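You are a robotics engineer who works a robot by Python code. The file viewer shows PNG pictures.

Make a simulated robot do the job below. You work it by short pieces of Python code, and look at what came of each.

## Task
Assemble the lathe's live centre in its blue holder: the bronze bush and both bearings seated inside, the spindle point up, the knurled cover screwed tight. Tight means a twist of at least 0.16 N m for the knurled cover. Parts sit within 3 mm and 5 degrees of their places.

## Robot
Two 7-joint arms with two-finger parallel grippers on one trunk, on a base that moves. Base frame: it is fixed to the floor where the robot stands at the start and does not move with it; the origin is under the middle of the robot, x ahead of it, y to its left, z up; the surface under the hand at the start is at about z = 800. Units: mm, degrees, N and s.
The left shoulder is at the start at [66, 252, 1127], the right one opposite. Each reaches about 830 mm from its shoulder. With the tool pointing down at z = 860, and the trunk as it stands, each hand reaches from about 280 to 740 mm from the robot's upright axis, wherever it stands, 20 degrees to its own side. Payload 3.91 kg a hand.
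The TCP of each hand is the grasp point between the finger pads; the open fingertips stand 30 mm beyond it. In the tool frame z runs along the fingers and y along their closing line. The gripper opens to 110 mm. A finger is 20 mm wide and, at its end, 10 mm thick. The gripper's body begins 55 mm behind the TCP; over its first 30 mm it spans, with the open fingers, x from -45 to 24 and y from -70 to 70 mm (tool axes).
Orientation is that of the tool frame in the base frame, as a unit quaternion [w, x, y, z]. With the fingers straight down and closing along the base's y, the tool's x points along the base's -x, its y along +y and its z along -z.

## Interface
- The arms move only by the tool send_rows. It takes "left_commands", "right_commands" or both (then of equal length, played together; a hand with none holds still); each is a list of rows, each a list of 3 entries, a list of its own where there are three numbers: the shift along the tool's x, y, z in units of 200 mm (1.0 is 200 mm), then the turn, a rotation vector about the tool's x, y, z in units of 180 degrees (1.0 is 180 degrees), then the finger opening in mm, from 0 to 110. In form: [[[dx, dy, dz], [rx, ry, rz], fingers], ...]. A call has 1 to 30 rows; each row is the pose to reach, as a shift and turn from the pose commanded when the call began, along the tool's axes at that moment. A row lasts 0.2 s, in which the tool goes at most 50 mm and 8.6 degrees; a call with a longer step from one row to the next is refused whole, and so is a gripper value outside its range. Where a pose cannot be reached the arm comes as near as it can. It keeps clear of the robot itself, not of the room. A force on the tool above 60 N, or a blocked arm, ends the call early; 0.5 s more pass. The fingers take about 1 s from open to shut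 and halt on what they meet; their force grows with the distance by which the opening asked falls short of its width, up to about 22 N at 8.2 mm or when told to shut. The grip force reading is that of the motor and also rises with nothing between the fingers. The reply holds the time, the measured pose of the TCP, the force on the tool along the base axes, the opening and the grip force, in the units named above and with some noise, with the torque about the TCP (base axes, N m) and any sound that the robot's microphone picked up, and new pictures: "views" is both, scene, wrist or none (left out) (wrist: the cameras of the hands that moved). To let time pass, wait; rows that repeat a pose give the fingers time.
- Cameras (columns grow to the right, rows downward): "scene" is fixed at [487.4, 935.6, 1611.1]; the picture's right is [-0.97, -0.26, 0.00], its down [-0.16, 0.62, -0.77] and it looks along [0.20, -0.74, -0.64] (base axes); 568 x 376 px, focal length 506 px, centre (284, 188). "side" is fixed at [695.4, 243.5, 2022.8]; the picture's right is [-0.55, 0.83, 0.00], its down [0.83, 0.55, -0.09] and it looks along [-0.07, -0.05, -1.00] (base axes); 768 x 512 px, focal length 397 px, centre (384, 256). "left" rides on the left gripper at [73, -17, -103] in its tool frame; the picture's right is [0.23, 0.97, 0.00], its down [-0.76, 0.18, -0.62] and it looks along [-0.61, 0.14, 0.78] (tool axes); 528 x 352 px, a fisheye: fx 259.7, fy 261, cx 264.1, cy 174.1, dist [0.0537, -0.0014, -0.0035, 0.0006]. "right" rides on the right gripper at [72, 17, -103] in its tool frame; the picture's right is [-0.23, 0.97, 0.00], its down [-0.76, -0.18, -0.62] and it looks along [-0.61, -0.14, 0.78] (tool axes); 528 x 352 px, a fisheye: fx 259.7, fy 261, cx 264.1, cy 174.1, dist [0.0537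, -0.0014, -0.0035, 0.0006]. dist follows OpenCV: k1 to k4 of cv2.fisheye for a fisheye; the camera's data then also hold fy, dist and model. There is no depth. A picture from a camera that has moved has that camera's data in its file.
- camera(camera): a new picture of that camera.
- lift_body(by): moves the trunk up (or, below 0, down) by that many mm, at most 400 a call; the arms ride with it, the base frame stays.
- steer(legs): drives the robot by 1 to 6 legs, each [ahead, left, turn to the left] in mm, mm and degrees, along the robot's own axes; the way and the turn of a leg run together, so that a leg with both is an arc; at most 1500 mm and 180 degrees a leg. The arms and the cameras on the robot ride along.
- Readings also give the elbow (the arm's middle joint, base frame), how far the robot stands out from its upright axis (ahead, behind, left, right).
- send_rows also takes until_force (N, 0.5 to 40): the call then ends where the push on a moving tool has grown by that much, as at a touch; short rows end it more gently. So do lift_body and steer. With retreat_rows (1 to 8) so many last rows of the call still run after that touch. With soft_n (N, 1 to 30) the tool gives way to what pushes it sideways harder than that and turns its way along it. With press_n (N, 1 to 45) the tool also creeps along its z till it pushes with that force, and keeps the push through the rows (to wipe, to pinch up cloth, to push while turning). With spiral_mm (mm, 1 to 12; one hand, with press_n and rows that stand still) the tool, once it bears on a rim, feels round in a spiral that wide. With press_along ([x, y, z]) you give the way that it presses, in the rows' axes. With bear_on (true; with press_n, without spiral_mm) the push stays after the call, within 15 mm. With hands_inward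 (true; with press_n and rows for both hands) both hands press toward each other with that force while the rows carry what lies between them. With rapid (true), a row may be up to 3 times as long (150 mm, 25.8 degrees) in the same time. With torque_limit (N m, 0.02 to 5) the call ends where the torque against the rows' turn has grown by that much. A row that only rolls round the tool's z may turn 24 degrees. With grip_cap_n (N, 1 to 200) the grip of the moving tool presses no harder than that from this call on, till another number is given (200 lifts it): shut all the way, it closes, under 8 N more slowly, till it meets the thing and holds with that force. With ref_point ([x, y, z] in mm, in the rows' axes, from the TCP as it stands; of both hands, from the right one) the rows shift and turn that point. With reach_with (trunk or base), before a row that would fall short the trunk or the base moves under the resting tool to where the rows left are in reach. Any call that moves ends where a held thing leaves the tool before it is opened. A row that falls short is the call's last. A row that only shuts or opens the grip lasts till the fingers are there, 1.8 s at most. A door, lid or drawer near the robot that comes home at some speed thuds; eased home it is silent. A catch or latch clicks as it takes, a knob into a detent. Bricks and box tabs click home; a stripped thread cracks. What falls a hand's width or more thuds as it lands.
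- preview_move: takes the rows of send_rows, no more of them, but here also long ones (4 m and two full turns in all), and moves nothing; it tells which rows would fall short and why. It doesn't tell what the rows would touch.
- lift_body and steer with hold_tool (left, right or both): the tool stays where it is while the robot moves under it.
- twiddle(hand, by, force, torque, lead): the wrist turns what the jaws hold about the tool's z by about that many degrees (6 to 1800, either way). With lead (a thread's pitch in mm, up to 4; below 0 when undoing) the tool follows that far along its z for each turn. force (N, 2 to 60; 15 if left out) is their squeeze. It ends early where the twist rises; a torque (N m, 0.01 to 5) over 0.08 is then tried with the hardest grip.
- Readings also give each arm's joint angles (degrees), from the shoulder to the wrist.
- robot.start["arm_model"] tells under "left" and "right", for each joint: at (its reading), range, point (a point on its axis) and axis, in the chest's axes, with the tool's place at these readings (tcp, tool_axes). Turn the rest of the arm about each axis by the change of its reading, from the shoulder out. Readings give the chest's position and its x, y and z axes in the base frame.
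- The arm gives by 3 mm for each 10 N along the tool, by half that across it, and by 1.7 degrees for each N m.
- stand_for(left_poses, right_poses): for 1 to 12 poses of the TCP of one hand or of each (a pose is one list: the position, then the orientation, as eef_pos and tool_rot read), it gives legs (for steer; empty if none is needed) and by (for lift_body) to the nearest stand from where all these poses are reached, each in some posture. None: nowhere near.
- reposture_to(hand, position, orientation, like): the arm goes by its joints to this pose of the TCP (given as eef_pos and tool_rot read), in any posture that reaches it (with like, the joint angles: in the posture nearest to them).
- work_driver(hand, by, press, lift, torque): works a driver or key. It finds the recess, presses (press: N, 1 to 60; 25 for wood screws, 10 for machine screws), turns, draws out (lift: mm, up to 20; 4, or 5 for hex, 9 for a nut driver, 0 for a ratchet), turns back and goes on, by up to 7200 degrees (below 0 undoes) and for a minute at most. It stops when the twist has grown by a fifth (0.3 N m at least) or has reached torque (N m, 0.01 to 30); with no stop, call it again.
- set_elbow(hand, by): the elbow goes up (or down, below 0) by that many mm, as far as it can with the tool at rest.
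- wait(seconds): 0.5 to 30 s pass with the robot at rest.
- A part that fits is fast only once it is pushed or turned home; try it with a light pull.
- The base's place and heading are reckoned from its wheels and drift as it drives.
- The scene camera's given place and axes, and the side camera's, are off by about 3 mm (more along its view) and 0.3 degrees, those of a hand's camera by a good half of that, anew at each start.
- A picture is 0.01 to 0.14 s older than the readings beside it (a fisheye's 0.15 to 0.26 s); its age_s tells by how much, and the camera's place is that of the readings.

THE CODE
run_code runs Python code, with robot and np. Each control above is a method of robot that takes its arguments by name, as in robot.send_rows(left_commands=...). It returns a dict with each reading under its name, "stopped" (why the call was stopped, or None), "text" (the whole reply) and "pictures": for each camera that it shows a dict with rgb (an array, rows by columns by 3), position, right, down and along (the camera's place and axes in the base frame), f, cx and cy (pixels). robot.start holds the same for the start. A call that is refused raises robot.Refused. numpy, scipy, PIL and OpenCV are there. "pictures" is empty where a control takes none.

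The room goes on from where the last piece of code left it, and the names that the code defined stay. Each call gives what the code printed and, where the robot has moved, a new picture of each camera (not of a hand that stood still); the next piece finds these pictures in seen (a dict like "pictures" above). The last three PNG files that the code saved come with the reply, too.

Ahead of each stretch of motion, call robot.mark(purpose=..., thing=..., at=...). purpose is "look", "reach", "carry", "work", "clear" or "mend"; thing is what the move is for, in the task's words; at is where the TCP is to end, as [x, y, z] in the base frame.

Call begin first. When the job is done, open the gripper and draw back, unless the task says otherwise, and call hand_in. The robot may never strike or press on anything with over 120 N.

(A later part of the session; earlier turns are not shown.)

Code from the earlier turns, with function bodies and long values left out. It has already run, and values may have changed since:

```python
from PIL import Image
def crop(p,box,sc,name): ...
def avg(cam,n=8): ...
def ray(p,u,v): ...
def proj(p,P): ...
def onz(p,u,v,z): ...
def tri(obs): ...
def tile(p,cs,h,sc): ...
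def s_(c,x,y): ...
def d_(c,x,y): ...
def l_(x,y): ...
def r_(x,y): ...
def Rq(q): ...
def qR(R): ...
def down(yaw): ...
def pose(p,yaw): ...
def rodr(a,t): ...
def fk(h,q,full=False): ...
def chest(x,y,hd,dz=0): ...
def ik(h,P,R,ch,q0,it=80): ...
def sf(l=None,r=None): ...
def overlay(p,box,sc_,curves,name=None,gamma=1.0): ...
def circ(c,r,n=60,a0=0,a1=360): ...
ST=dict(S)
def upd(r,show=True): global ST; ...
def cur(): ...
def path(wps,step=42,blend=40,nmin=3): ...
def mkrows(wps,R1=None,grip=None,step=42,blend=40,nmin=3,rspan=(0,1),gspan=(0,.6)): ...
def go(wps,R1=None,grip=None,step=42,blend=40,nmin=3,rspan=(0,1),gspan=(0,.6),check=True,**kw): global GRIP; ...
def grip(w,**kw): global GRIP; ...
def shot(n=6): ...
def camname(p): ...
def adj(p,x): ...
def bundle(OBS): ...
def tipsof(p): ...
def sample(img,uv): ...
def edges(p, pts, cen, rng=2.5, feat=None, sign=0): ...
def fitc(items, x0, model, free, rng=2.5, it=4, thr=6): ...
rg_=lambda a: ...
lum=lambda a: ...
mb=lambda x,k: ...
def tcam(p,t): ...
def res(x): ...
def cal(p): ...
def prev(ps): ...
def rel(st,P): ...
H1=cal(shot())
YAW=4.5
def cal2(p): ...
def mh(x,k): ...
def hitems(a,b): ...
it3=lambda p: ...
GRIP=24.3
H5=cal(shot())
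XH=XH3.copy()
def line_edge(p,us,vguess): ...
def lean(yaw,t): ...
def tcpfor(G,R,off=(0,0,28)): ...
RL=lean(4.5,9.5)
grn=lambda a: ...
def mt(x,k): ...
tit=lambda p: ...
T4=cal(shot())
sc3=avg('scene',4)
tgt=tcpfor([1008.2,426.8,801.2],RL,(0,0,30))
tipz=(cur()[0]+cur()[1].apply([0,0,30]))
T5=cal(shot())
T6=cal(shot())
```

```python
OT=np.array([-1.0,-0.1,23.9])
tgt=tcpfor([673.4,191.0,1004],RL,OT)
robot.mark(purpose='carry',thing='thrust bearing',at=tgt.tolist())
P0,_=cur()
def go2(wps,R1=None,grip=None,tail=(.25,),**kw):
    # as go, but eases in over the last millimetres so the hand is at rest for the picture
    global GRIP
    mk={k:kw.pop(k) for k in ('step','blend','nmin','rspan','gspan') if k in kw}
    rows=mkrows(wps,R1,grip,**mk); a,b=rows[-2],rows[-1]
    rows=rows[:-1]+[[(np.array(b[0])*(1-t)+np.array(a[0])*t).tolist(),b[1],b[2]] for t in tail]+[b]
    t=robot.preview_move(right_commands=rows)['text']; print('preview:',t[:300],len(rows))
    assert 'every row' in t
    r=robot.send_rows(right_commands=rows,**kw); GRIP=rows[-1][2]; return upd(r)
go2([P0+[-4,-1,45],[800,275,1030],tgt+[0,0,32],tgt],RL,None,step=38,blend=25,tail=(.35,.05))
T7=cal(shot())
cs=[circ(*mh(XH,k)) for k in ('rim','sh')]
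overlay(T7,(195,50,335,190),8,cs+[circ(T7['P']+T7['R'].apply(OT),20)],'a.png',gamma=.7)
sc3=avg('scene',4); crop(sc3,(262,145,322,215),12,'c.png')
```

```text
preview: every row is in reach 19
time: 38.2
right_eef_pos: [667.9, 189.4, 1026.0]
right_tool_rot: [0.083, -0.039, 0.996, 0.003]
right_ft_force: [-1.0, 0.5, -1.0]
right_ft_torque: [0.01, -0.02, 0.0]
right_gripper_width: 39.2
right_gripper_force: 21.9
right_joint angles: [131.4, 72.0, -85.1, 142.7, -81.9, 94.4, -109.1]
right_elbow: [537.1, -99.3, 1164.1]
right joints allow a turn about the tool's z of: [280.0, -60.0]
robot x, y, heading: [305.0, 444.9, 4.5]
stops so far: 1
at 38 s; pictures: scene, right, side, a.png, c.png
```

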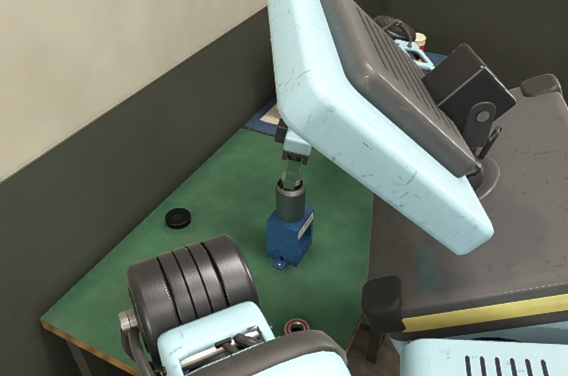

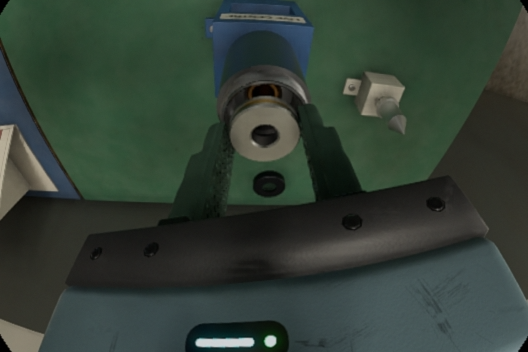

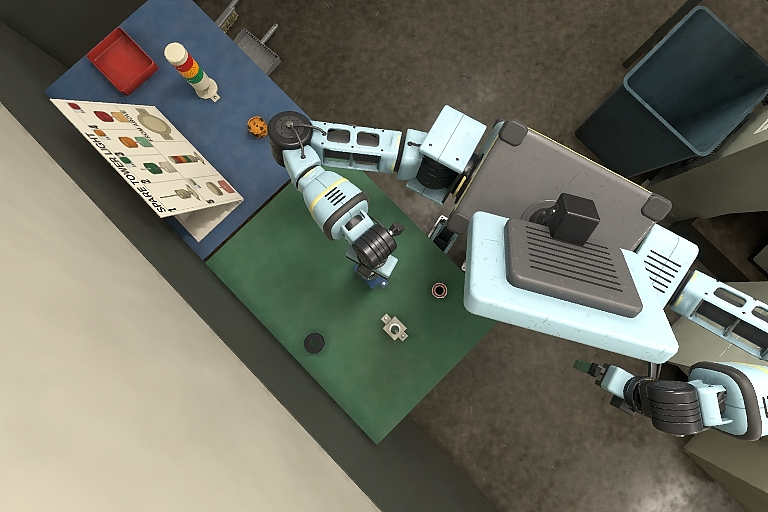

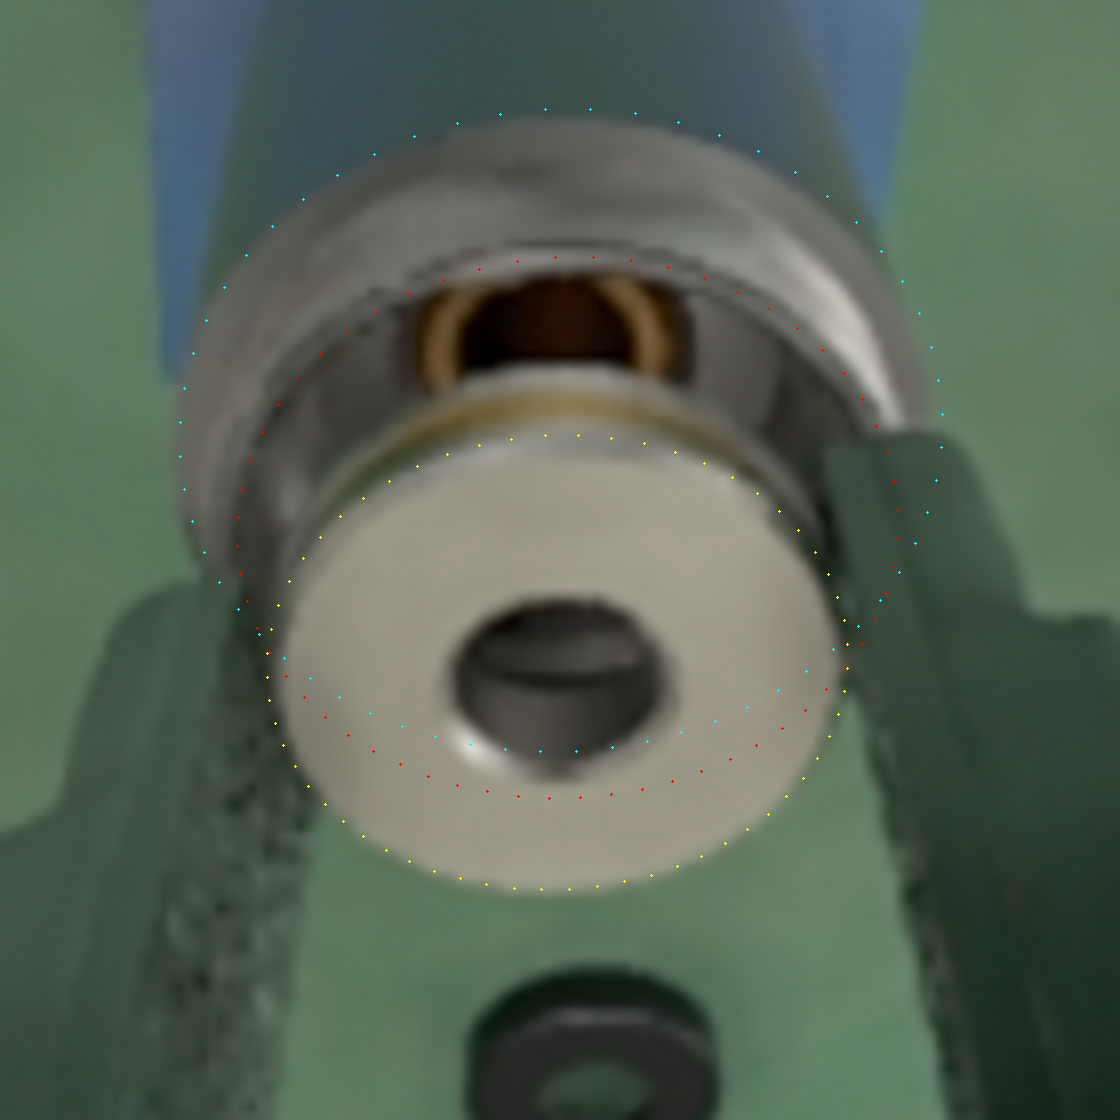

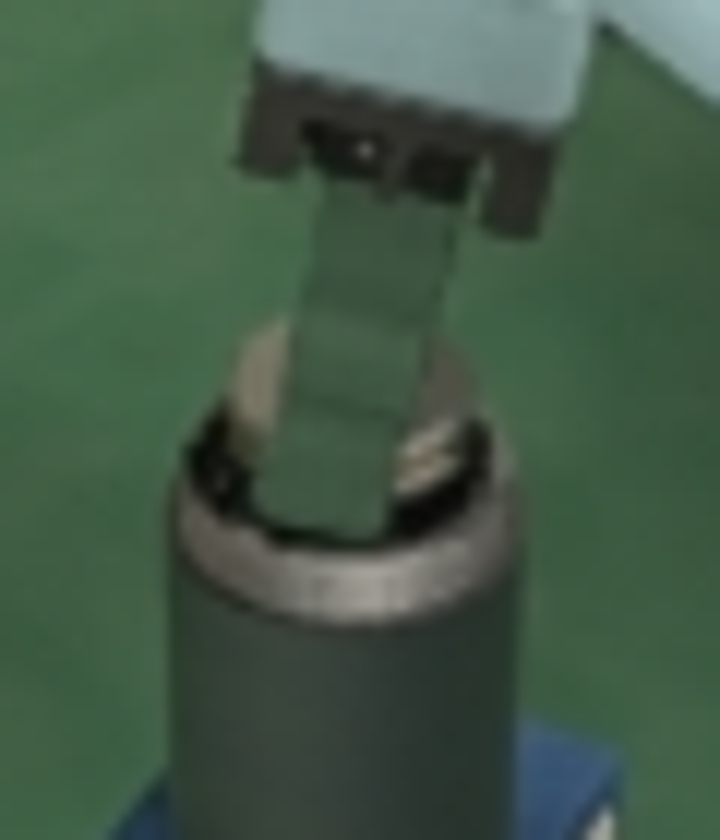

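```python
it7=lambda p:[(p,'rim',115,250,lum,1),(p,'sh',105,265,lum,-1)]
x1=fitc(it7(T7),XH,mh,[0,1,2],rng=2.5,thr=3)
x2=fitc(it7(T7),XH,mh,[0,1],rng=2.5,thr=3)
x3=fitc(it7(T7)[:1],XH,mh,[0,1],rng=2.5,thr=3)
x4=fitc(it7(T7)[1:],XH,mh,[0,1],rng=2.5,thr=3)
c=T7['P']+T7['R'].apply(OT); print(c)
ti=[(T7,'top',-75,80,rg_,-1),(T7,'bot',140,225,lum,-1)]
x=fitc(ti,[*c,20,6.6,7.5],mt,[0,1,4],thr=2)
x=fitc(ti,[*c,20,6.6,7.5],mt,[0,1,2,4],thr=2)
x=fitc([(T7,'in',0,360,lum,1)],[*(c+[0,0,1]),20,6.6,8],mt,[0,1,5],thr=2)
a=overlay(T6,(215,85,315,175),7,[],gamma=.6);b=overlay(T7,(215,85,315,175),7,[],gamma=.8)
Image.fromarray(np.hstack([a,b])).save('a.png')
```

```text
fit [674.15 190.14 986.75  24.64  12.07  30.15  29.31  13.04  20.35  68.55
  10.96  16.64  24.66] rms 0.26 n 60
fit [674.04 190.15 987.    24.64  12.07  30.15  29.31  13.04  20.35  68.55
  10.96  16.64  24.66] rms 0.31 n 61
fit [674.02 190.16 987.    24.64  12.07  30.15  29.31  13.04  20.35  68.55
  10.96  16.64  24.66] rms 0.34 n 33
fit [674.07 190.16 987.    24.64  12.07  30.15  29.31  13.04  20.35  68.55
  10.96  16.64  24.66] rms 0.25 n 28
[ 672.83522458  189.67488792 1002.59512882]
fit [ 672.97  189.68 1002.6    20.      8.39    7.5 ] rms 0.44 n 58
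fit [ 675.7   189.44 1000.03   20.     10.48    7.5 ] rms 0.39 n 57
fit [ 671.92  189.82 1003.6    20.      6.6     7.33] rms 0.24 n 85
at 38 s; pictures: a.png
```

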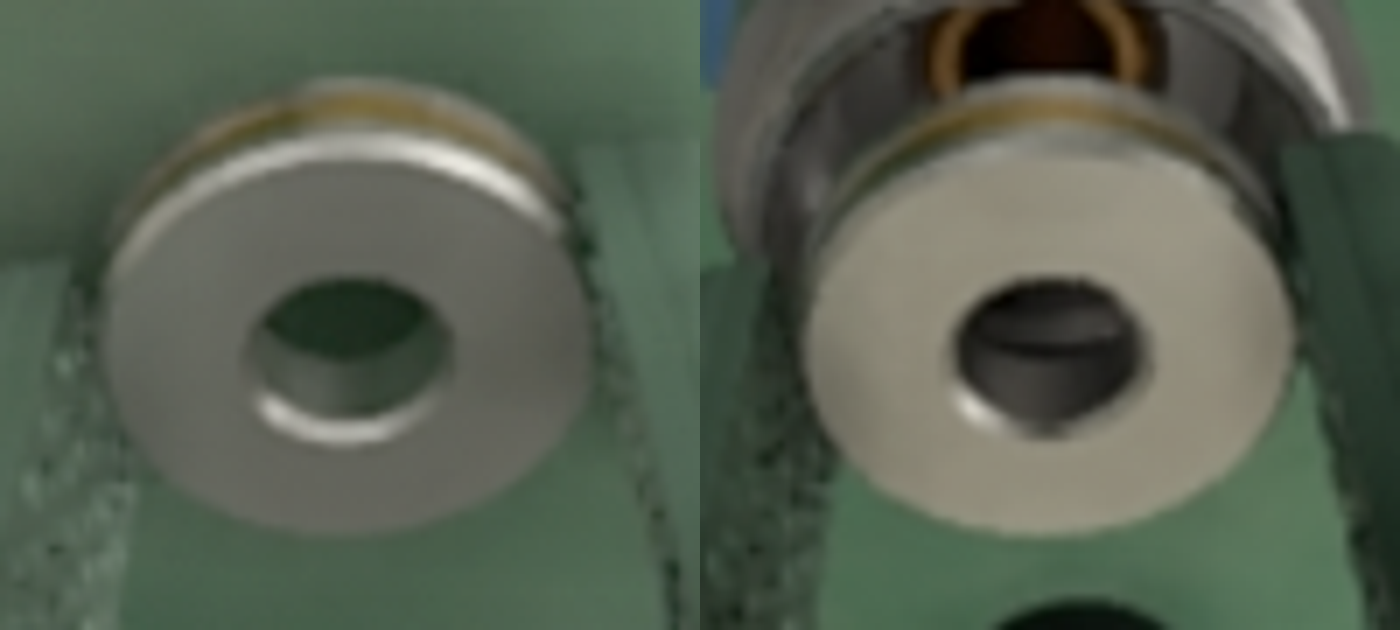

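```python
P0,_=cur(); tgt=P0+[1.0,0.45,-6.8]
robot.mark(purpose='carry',thing='thrust bearing',at=tgt.tolist())
go2([tgt],None,None,step=3,until_force=3,tail=(.1,))
T8=cal(shot())
x1=fitc([(T8,'sh',105,255,lum,-1),(T8,'rim',120,245,lum,1)],x2,mh,[0,1],rng=2.5,thr=3)
x1=fitc([(T8,'sh',105,255,lum,-1)],x2,mh,[0,1],rng=2.5,thr=3)
c=T8['P']+T8['R'].apply(OT); print(c)
overlay(T8,(195,50,335,190),8,[circ(*mh(x1,k)) for k in ('rim','sh')]+[circ(c,20)],'a.png',gamma=.7)
sc3=avg('scene',4); crop(sc3,(262,145,322,215),12,'c.png')
```

```text
preview: every row is in reach 5
time: 39.8
right_eef_pos: [668.8, 189.0, 1019.8]
right_tool_rot: [0.083, -0.039, 0.996, 0.003]
right_ft_force: [0.7, -0.2, -0.1]
right_ft_torque: [-0.04, 0.01, 0.0]
right_gripper_width: 39.2
right_gripper_force: 22.2
right_joint angles: [130.6, 72.1, -85.5, 142.9, -83.0, 93.9, -109.1]
right_elbow: [537.8, -102.4, 1162.7]
right joints allow a turn about the tool's z of: [280.0, -60.0]
robot x, y, heading: [305.0, 444.9, 4.5]
stops so far: 1
stopped in row 5 (right hand): the force on the tool changed by as much as was asked; the commanded pose now lies on the row's line, as far along as the tool got
fit [674.26 190.02 987.    24.64  12.07  30.15  29.31  13.04  20.35  68.55
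  10.96  16.64  24.66] rms 0.28 n 57
fit [674.23 189.98 987.    24.64  12.07  30.15  29.31  13.04  20.35  68.55
  10.96  16.64  24.66] rms 0.22 n 26
[673.73522458 189.27488792 996.39512882]
at 40 s; pictures: scene, right, side, a.png, c.png
```

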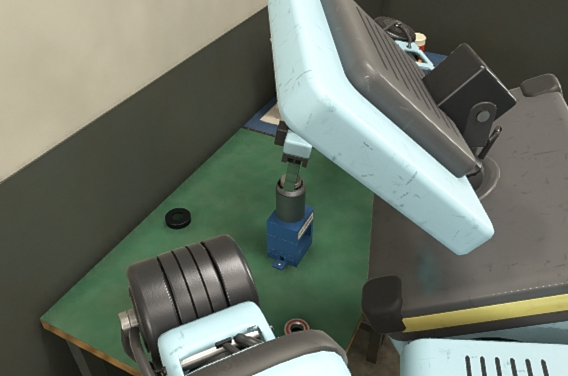

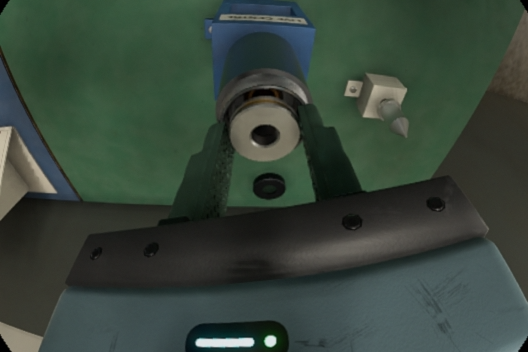

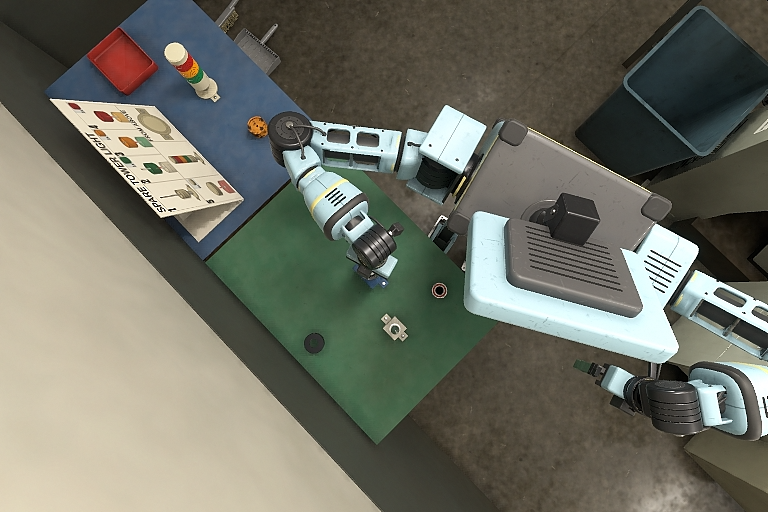

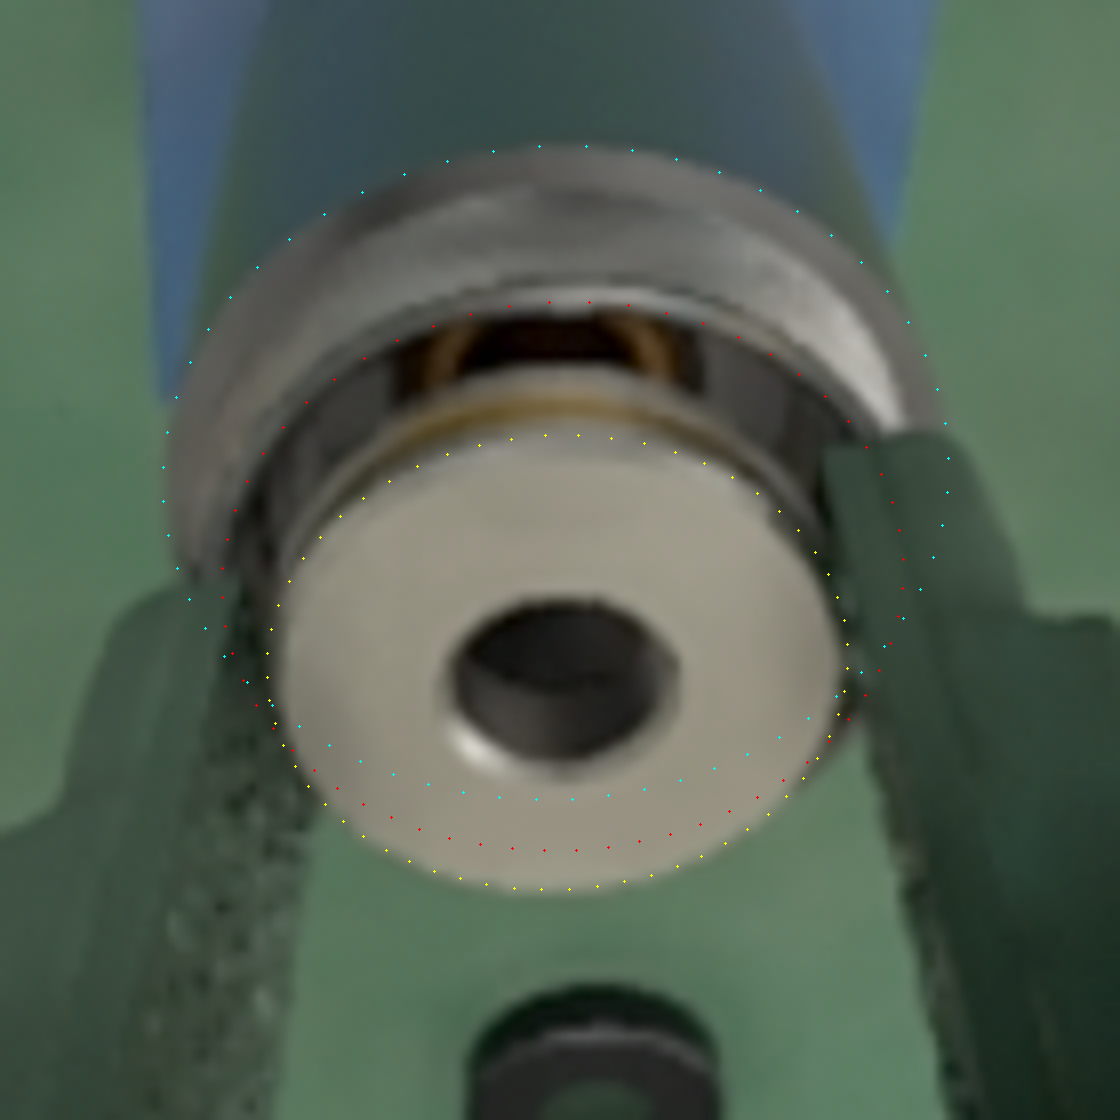

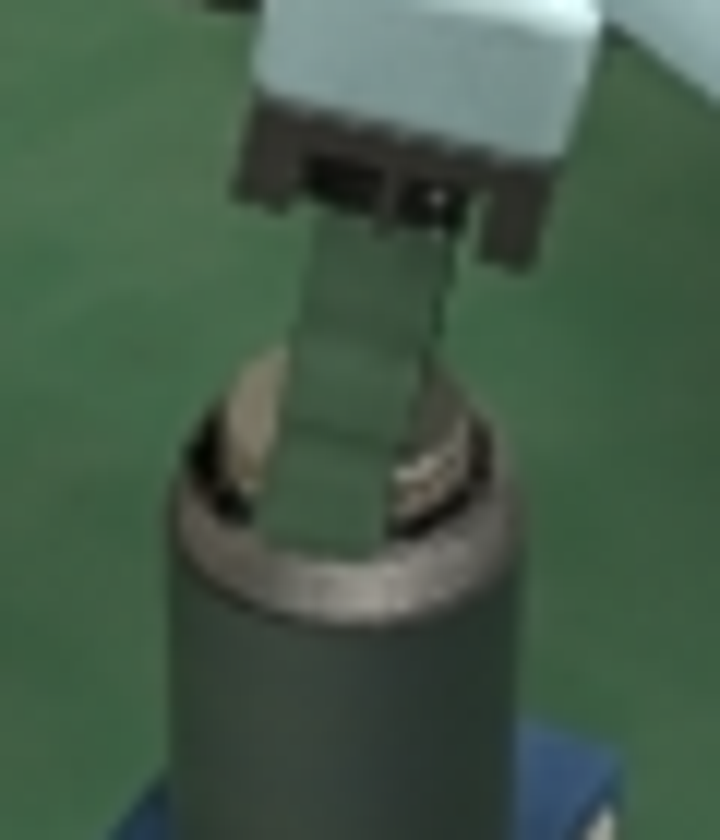

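```python
P0,_=cur(); tgt=P0+[0.2,0.7,0.4]
robot.mark(purpose='carry',thing='thrust bearing',at=tgt.tolist())
go([tgt],None,None,nmin=2,check=False)
T9=cal(shot())
x2[2]=987.6
x1=fitc([(T9,'sh',105,255,lum,-1),(T9,'rim',120,245,lum,1)],x2,mh,[0,1],rng=2.5,thr=3)
c=T9['P']+T9['R'].apply(OT); print(c, x1[:2]-c[:2])
if np.linalg.norm(x1[:2]-c[:2])<.6:
    robot.mark(purpose='clear',thing='thrust bearing',at=tgt.tolist())
    r=robot.send_rows(right_commands=[[[0,0,0],[0,0,0],47]]*2); GRIP=47; upd(r)
    T10=cal(shot())
    overlay(T10,(195,50,335,190),8,[circ(*mh(x1,k)) for k in ('rim',)]+[circ(x1[:3]-[0,0,21],20),circ(x1[:3]-[0,0,20],8.5)],'a.png',gamma=.7)
    sc3=avg('scene',4); crop(sc3,(262,145,322,215),12,'c.png')
```

```text
time: 40.3
right_eef_pos: [668.6, 190.9, 1020.4]
right_tool_rot: [0.083, -0.039, 0.996, 0.003]
right_ft_force: [-0.7, 1.4, -0.4]
right_ft_torque: [-0.01, 0.02, -0.01]
right_gripper_width: 39.2
right_gripper_force: 22.0
right_joint angles: [130.5, 71.8, -85.5, 142.7, -83.0, 93.8, -109.0]
right_elbow: [538.3, -99.1, 1163.5]
right joints allow a turn about the tool's z of: [280.0, -60.0]
robot x, y, heading: [305.0, 444.9, 4.5]
stops so far: 1
fit [674.07 191.91 987.6   24.64  12.07  30.15  29.31  13.04  20.35  68.55
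  10.96  16.64  24.66] rms 0.26 n 56
[673.53522458 191.17488792 996.99512882] [0.5326383  0.73884545]
at 40 s; pictures: scene, side
```

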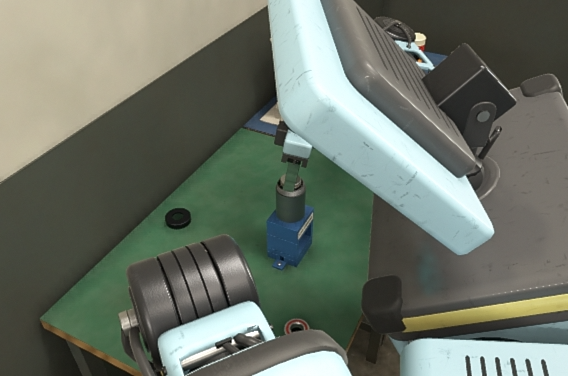

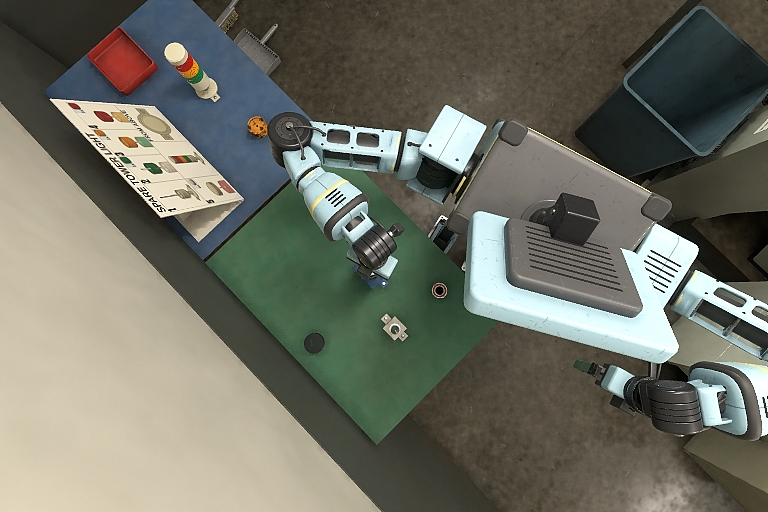

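```python
upd(robot.wait(seconds=.5))
T9=cal(shot())
x1=fitc([(T9,'sh',105,255,lum,-1),(T9,'rim',120,245,lum,1)],x2,mh,[0,1],rng=2.5,thr=3)
c=T9['P']+T9['R'].apply(OT); print(c, x1[:2]-c[:2])
overlay(T9,(195,50,335,190),8,[circ(*mh(x1,k)) for k in ('rim','sh')]+[circ(c,20)],'a.png',gamma=.7)
```

```text
time: 40.8
right_eef_pos: [668.7, 191.0, 1020.4]
right_tool_rot: [0.083, -0.039, 0.996, 0.004]
right_ft_force: [0.7, 0.9, 0.1]
right_mean force: [-0.09, -0.01, -0.03]
right_ft_torque: [0.02, -0.03, -0.02]
right_gripper_width: 39.2
right_gripper_force: 21.6
right_joint angles: [130.5, 71.8, -85.5, 142.7, -83.0, 93.8, -109.0]
right_elbow: [538.3, -99.1, 1163.5]
robot x, y, heading: [305.0, 444.9, 4.5]
stops so far: 1
fit [673.44 190.77 987.6   24.64  12.07  30.15  29.31  13.04  20.35  68.55
  10.96  16.64  24.66] rms 0.22 n 57
[673.63335026 191.32230854 996.99533866] [-0.19707496 -0.55124454]
at 41 s; pictures: scene, side, a.png
```

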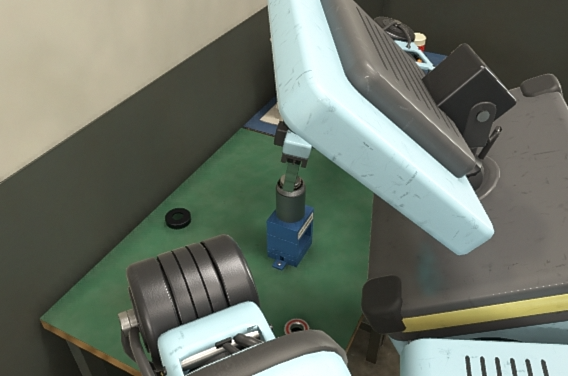

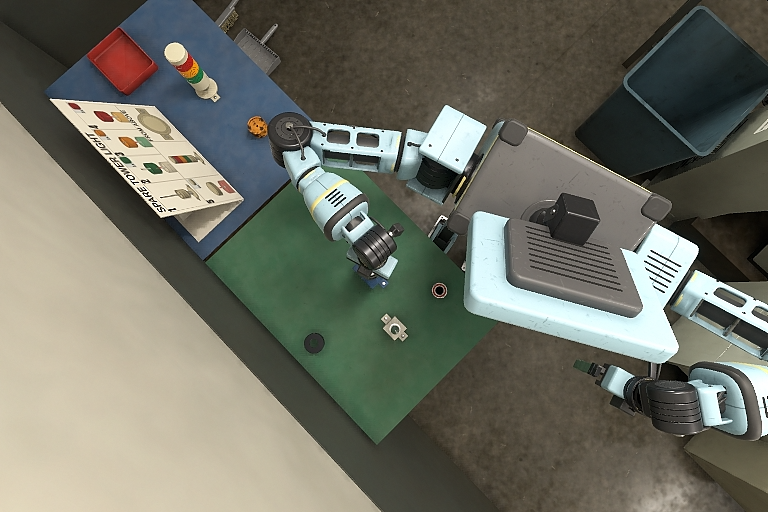

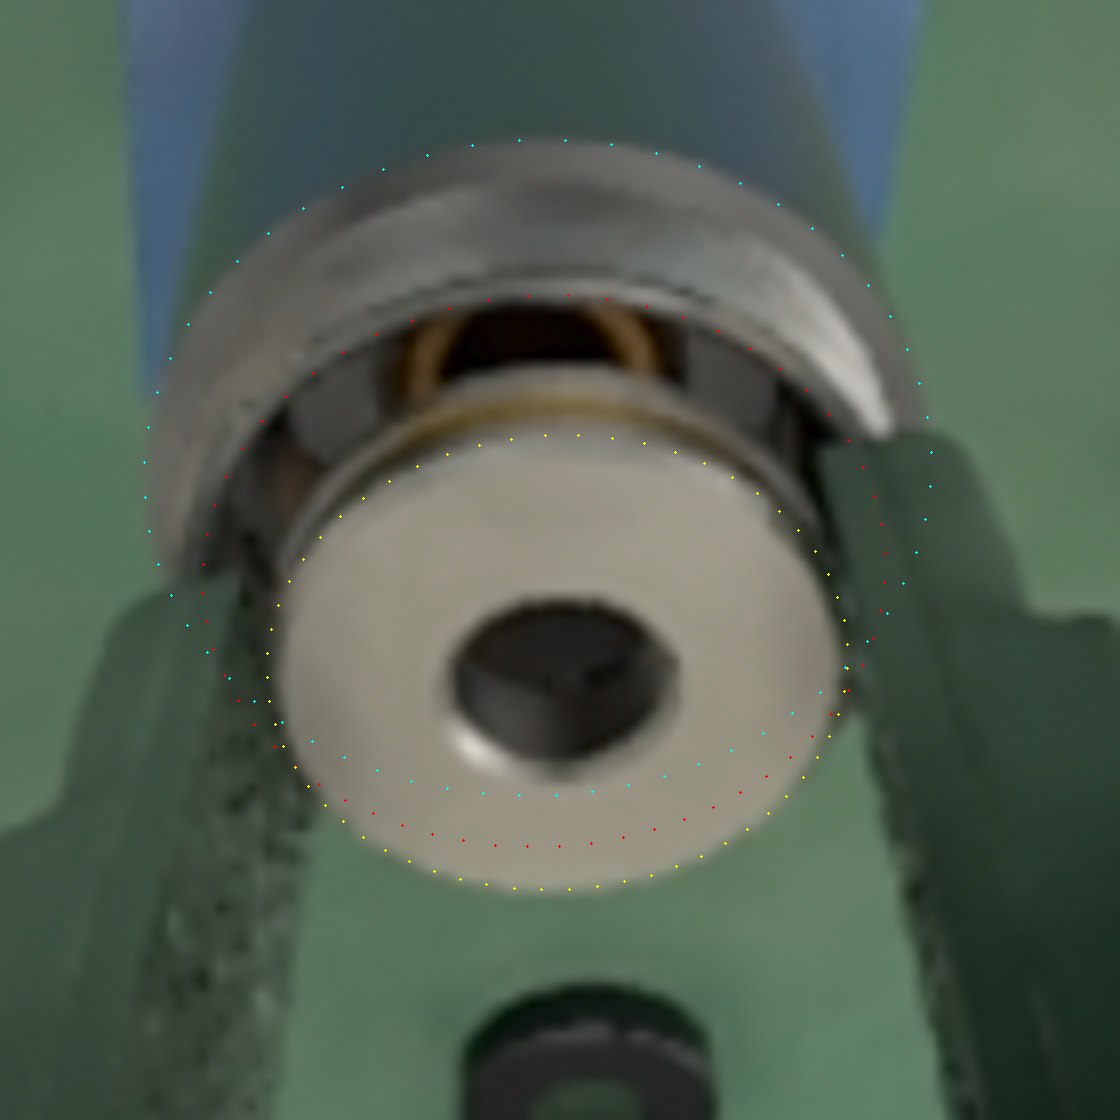

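```python
robot.mark(purpose='clear',thing='thrust bearing',at=cur()[0].tolist())
r=robot.send_rows(right_commands=[[[0,0,0],[0,0,0],46]]*3); GRIP=46; upd(r)
T10=cal(shot())
XH[:3]=[673.4,190.8,987.6]
overlay(T10,(195,50,335,190),8,[circ(*mh(XH,'rim')),circ(XH[:3]-[0,0,21],20),circ(XH[:3]-[0,0,20],8.5)],'a.png',gamma=.7)
sc3=avg('scene',4); crop(sc3,(262,145,322,215),12,'c.png')
```

```text
time: 41.8
right_eef_pos: [668.6, 190.9, 1020.5]
right_tool_rot: [0.083, -0.039, 0.996, 0.003]
right_ft_force: [0.0, -0.6, 0.9]
right_mean force: [0.08, 0.01, 0.16]
right_ft_torque: [0.0, -0.01, 0.01]
right_gripper_width: 46.0
right_gripper_force: 0.1
right_joint angles: [130.5, 71.8, -85.5, 142.7, -83.0, 93.8, -109.0]
right_elbow: [538.3, -99.1, 1163.5]
right joints allow a turn about the tool's z of: [280.0, -60.0]
robot x, y, heading: [305.0, 444.9, 4.5]
stops so far: 1
at 42 s; pictures: scene, right, side, a.png, c.png
```

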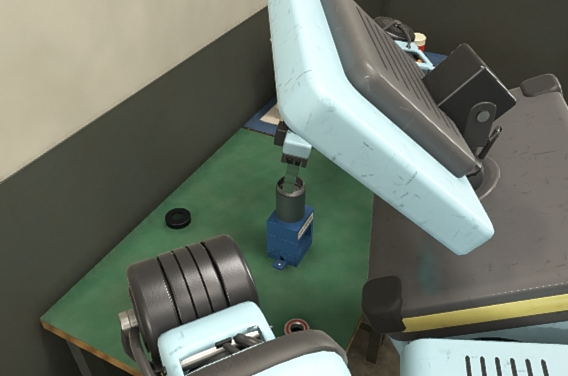

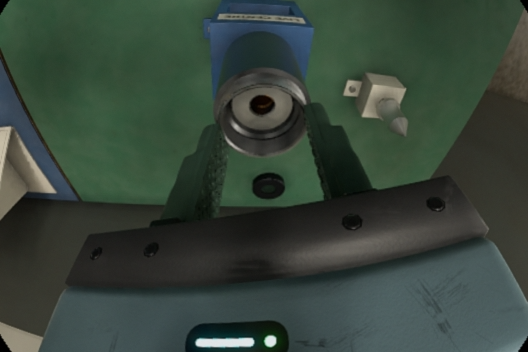

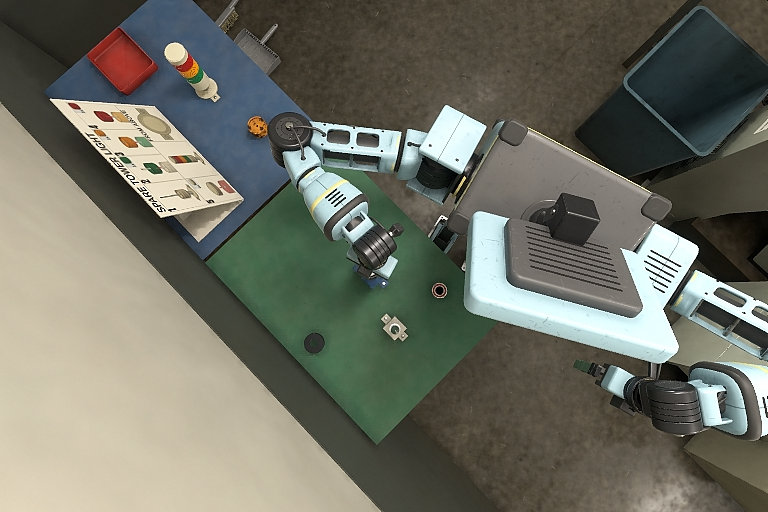

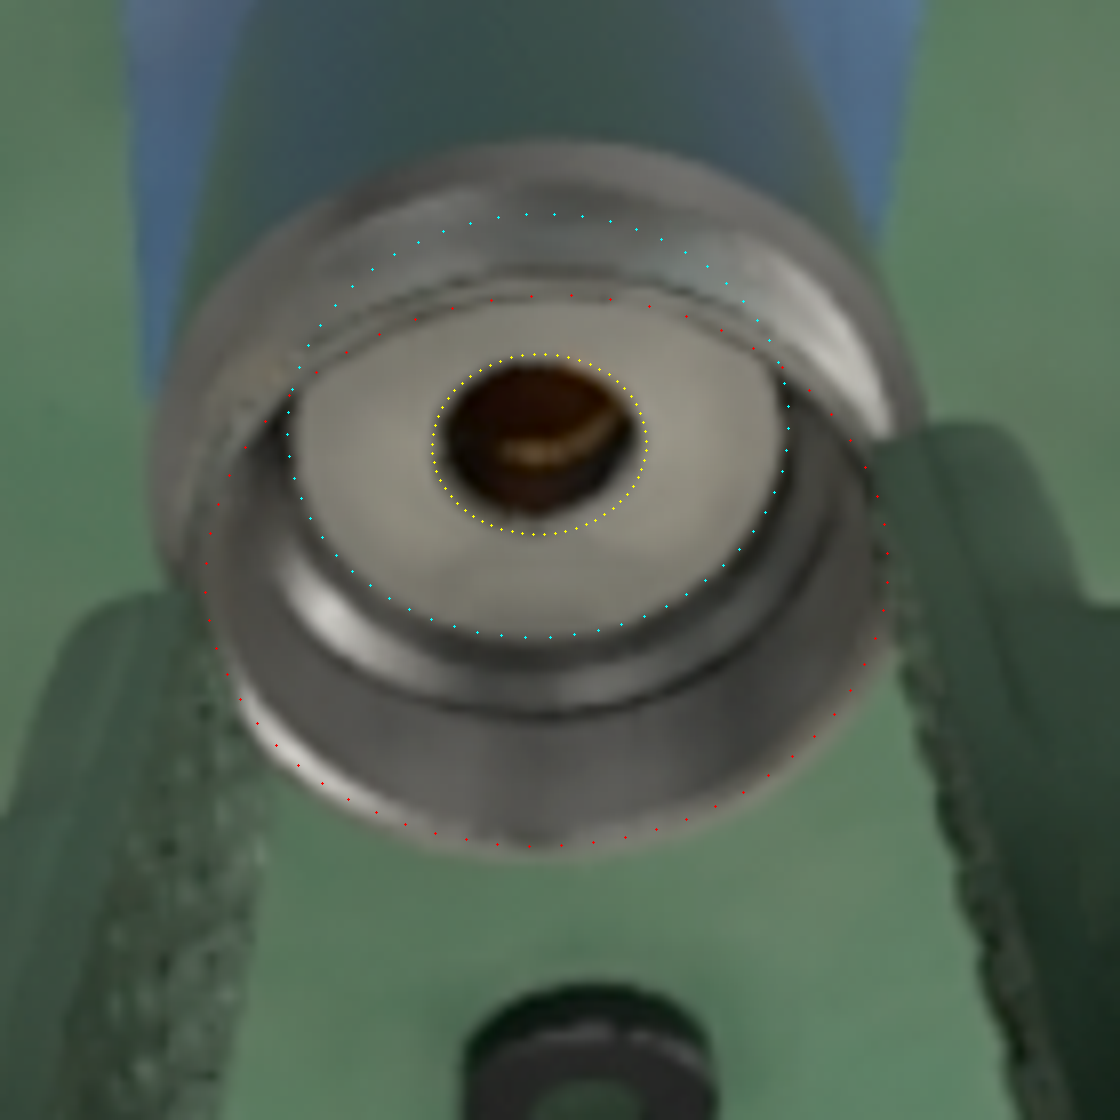

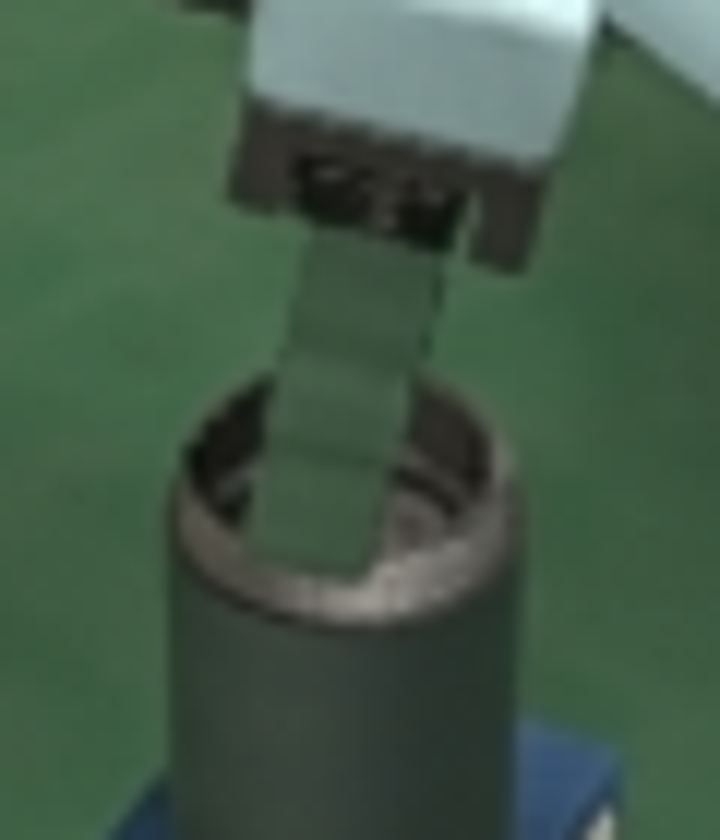

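```python
tip=np.array([778.8,344.6,900])
def spin(t): return [np.array([t]),circ(t-[0,0,21.6],12.5,30),circ(t-[0,0,58],12.5,30),circ(t-[0,0,58],17,30),circ(t-[0,0,69],17,30)]
a=overlay(T10,(335,60,425,150),9,spin(tip),gamma=.7);b=overlay(H5,(342,90,432,180),9,spin(tip),gamma=.7)
Image.fromarray(np.hstack([a,b])).save('a.png')
L1=avg('left',4); crop(L1,(10,55,85,120),14,'b.png')
```

```text
at 42 s; pictures: a.png, b.png
```

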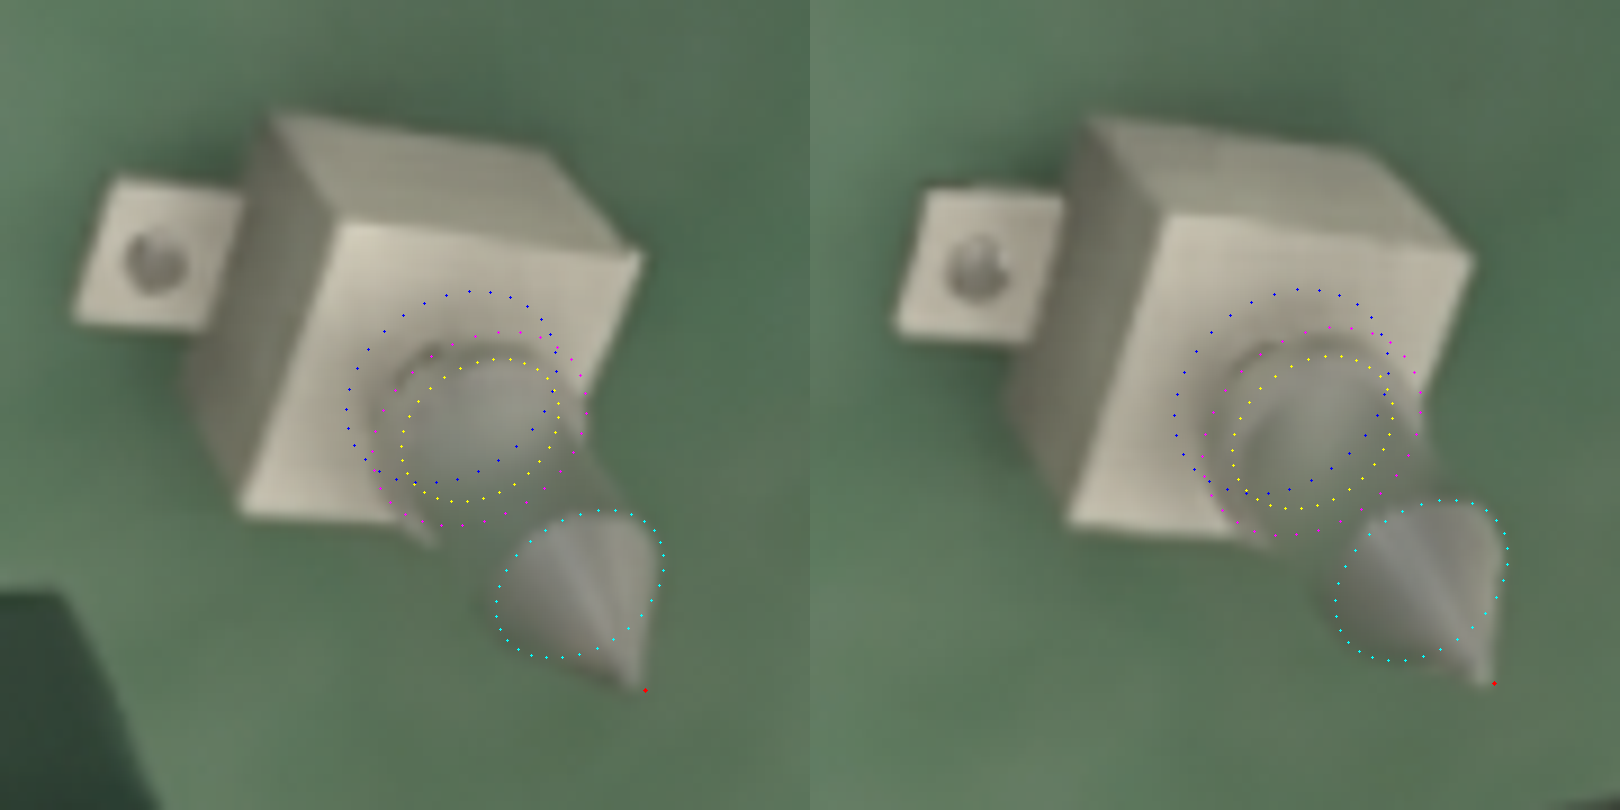

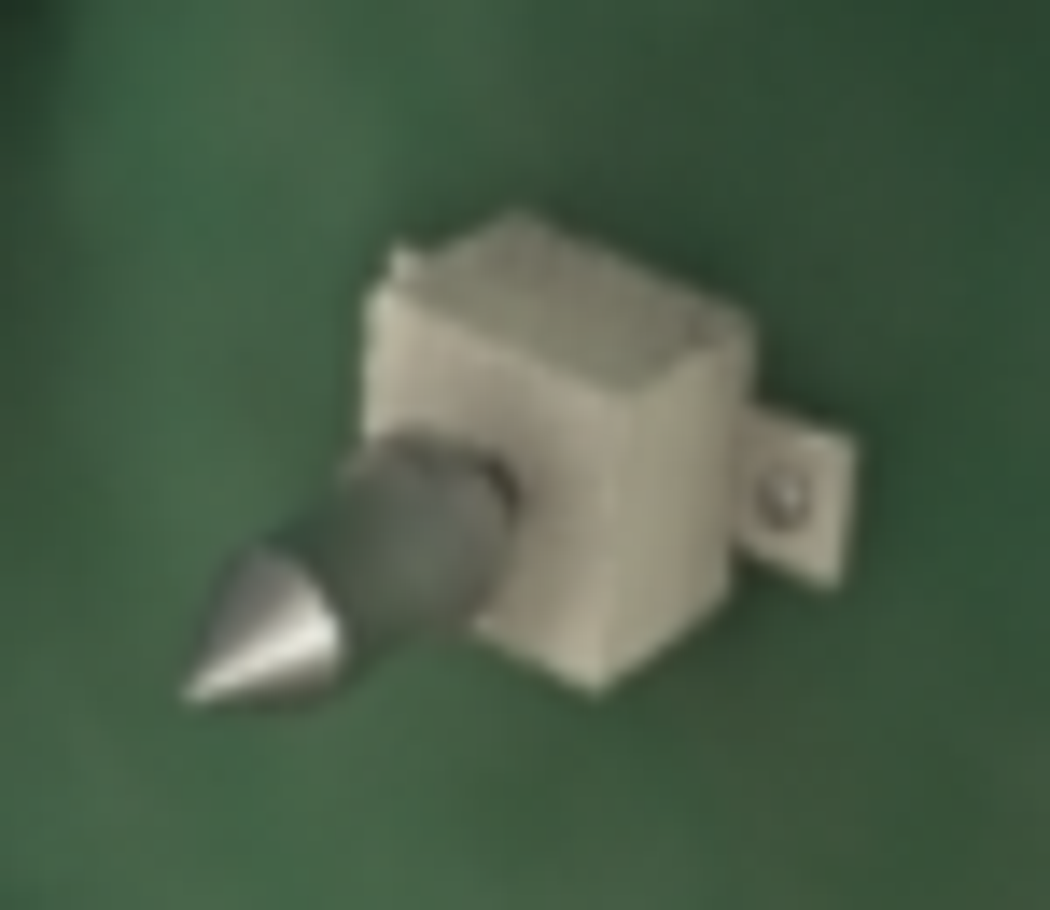

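```python
tgt=np.array([778.3,344.2,940]); P0,_=cur()
robot.mark(purpose='reach',thing='spindle',at=[778.3,344.2,891])
go2([P0+[4,2,28],[765,325,1020],tgt],down(YAW),44,step=32,blend=30,rspan=(.05,.8),gspan=(.3,1),tail=(.35,.05))
S1=cal(shot())
overlay(S1,(205,20,325,140),9,spin(np.array([778.3,344.2,900])),'a.png',gamma=.7)
```

```text
preview: every row is in reach 13
time: 44.7
right_eef_pos: [779.1, 345.6, 940.6]
right_tool_rot: [0.001, -0.04, 0.999, 0.002]
right_ft_force: [-0.1, 0.6, -0.4]
right_ft_torque: [0.0, 0.03, 0.02]
right_gripper_width: 43.3
right_gripper_force: 0.0
right_joint angles: [120.1, 35.6, -93.3, 109.7, -88.5, 87.4, -106.1]
right_elbow: [689.3, 47.8, 1142.7]
right joints allow a turn about the tool's z of: [280.0, -60.0]
robot x, y, heading: [305.0, 444.9, 4.5]
stops so far: 1
at 45 s; pictures: scene, right, side, a.png
```

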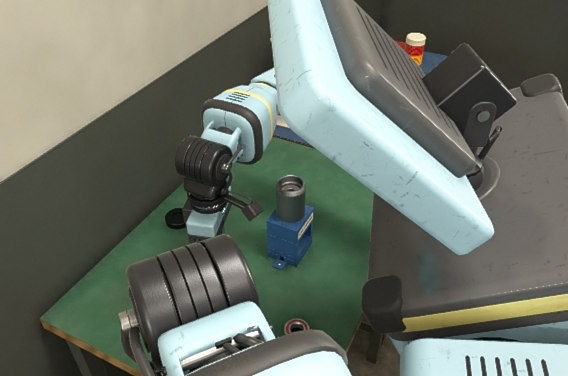

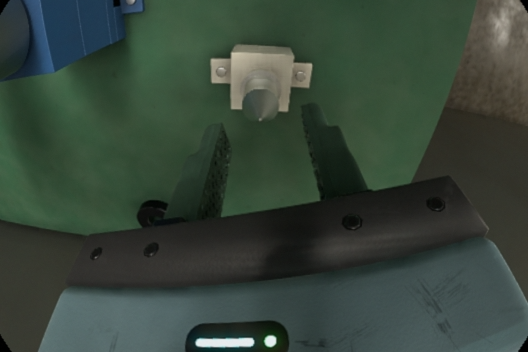

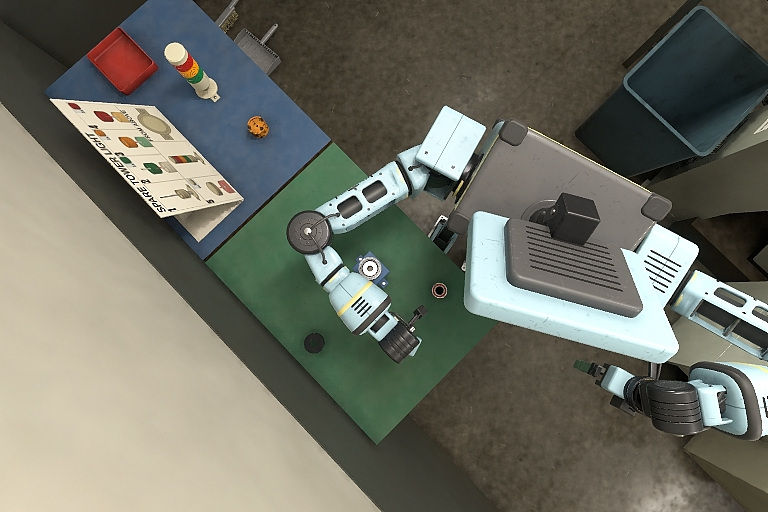

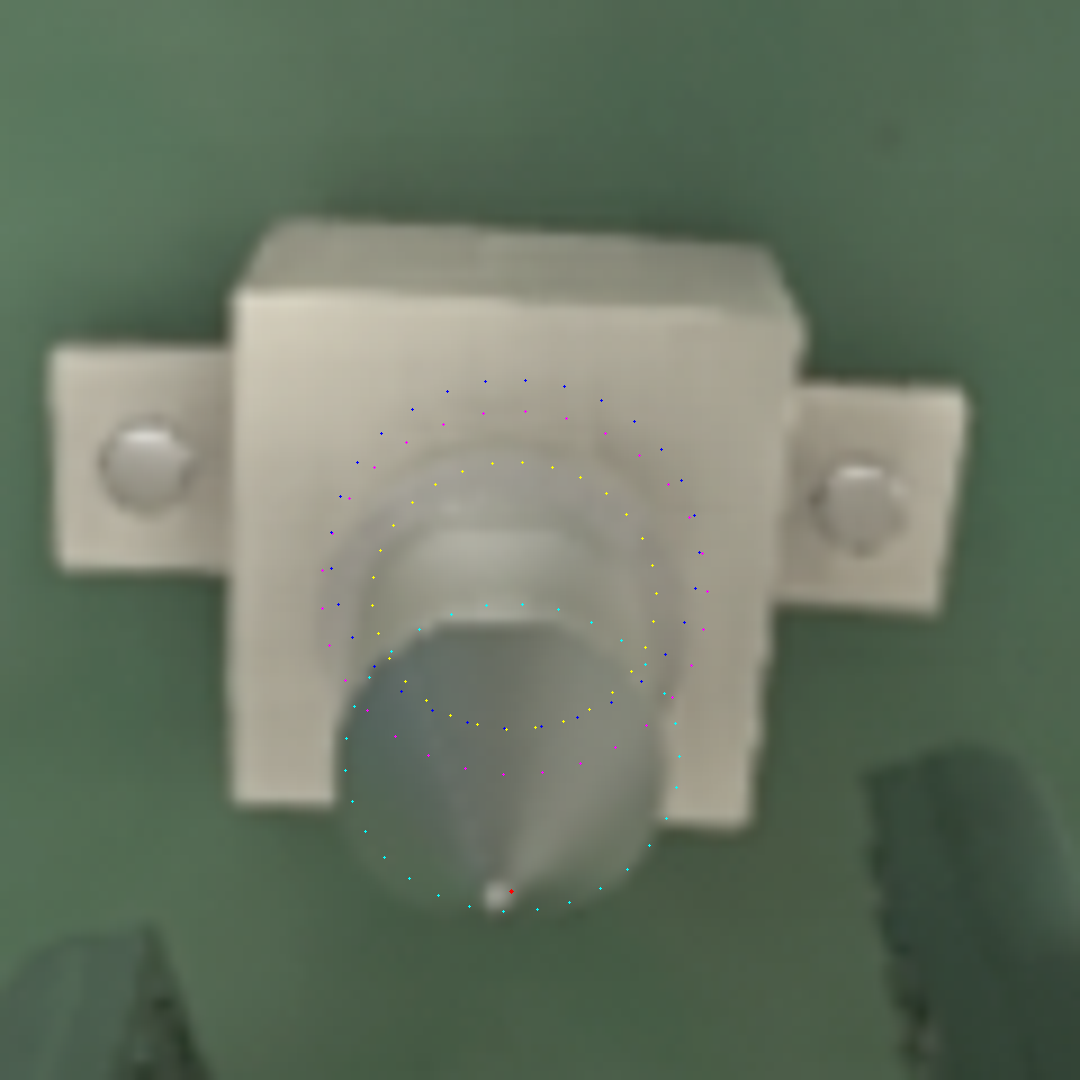

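```python
tp,e=tri([(S1,205+497/9,20+895/9),(T10,335+635/9,60+686/9),(H5,342+(1485-810)/9,90+680/9),(H1,355+994/14,40+796/14)]); print(tp,e)
ms=lambda x,k:(np.array(x[:3]),x[3])
fitc([(S1,0,85,265,lum,1),(T10,0,190,300,lum,-1),(H5,0,190,300,lum,-1)],[*(tp-[0,0,20]),12.3],ms,[2,3],thr=2)
fitc([(S1,0,100,260,lum,1),(T10,0,180,290,lum,1),(H5,0,180,290,lum,1)],[*(tp-[0,0,53]),16],ms,[2,3],thr=2)
tgt=np.array([tp[0],tp[1],895.5])
robot.mark(purpose='reach',thing='spindle',at=tgt.tolist())
go2([tgt+[0,0,25],tgt],down(YAW),40,step=16,blend=8,tail=(.1,))
S2=cal(shot())
overlay(S2,(195,45,335,185),8,[np.array([tp])]+tipsof(S2),'a.png',gamma=.7)
```

```text
[778.2 343.3 899.9] [array([ 0. , -0.4]), array([0.3, 0.2]), array([0.2, 0.1]), array([-0.4,  0. ])]
fit [778.2  343.3  878.73  11.92] rms 0.5 n 94
fit [778.2  343.3  838.25  14.52] rms 0.63 n 74
preview: every row is in reach 7
time: 46.3
right_eef_pos: [776.9, 341.6, 895.2]
right_tool_rot: [0.001, -0.039, 0.999, 0.002]
right_ft_force: [-0.6, 0.6, 0.0]
right_ft_torque: [0.02, 0.02, 0.01]
right_gripper_width: 40.0
right_gripper_force: 0.1
right_joint angles: [115.7, 35.8, -95.7, 109.5, -93.6, 83.9, -106.1]
right_elbow: [684.9, 48.6, 1120.3]
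right joints allow a turn about the tool's z of: [280.0, -60.0]
robot x, y, heading: [305.0, 444.9, 4.5]
stops so far: 1
at 46 s; pictures: scene, right, side, a.png
```

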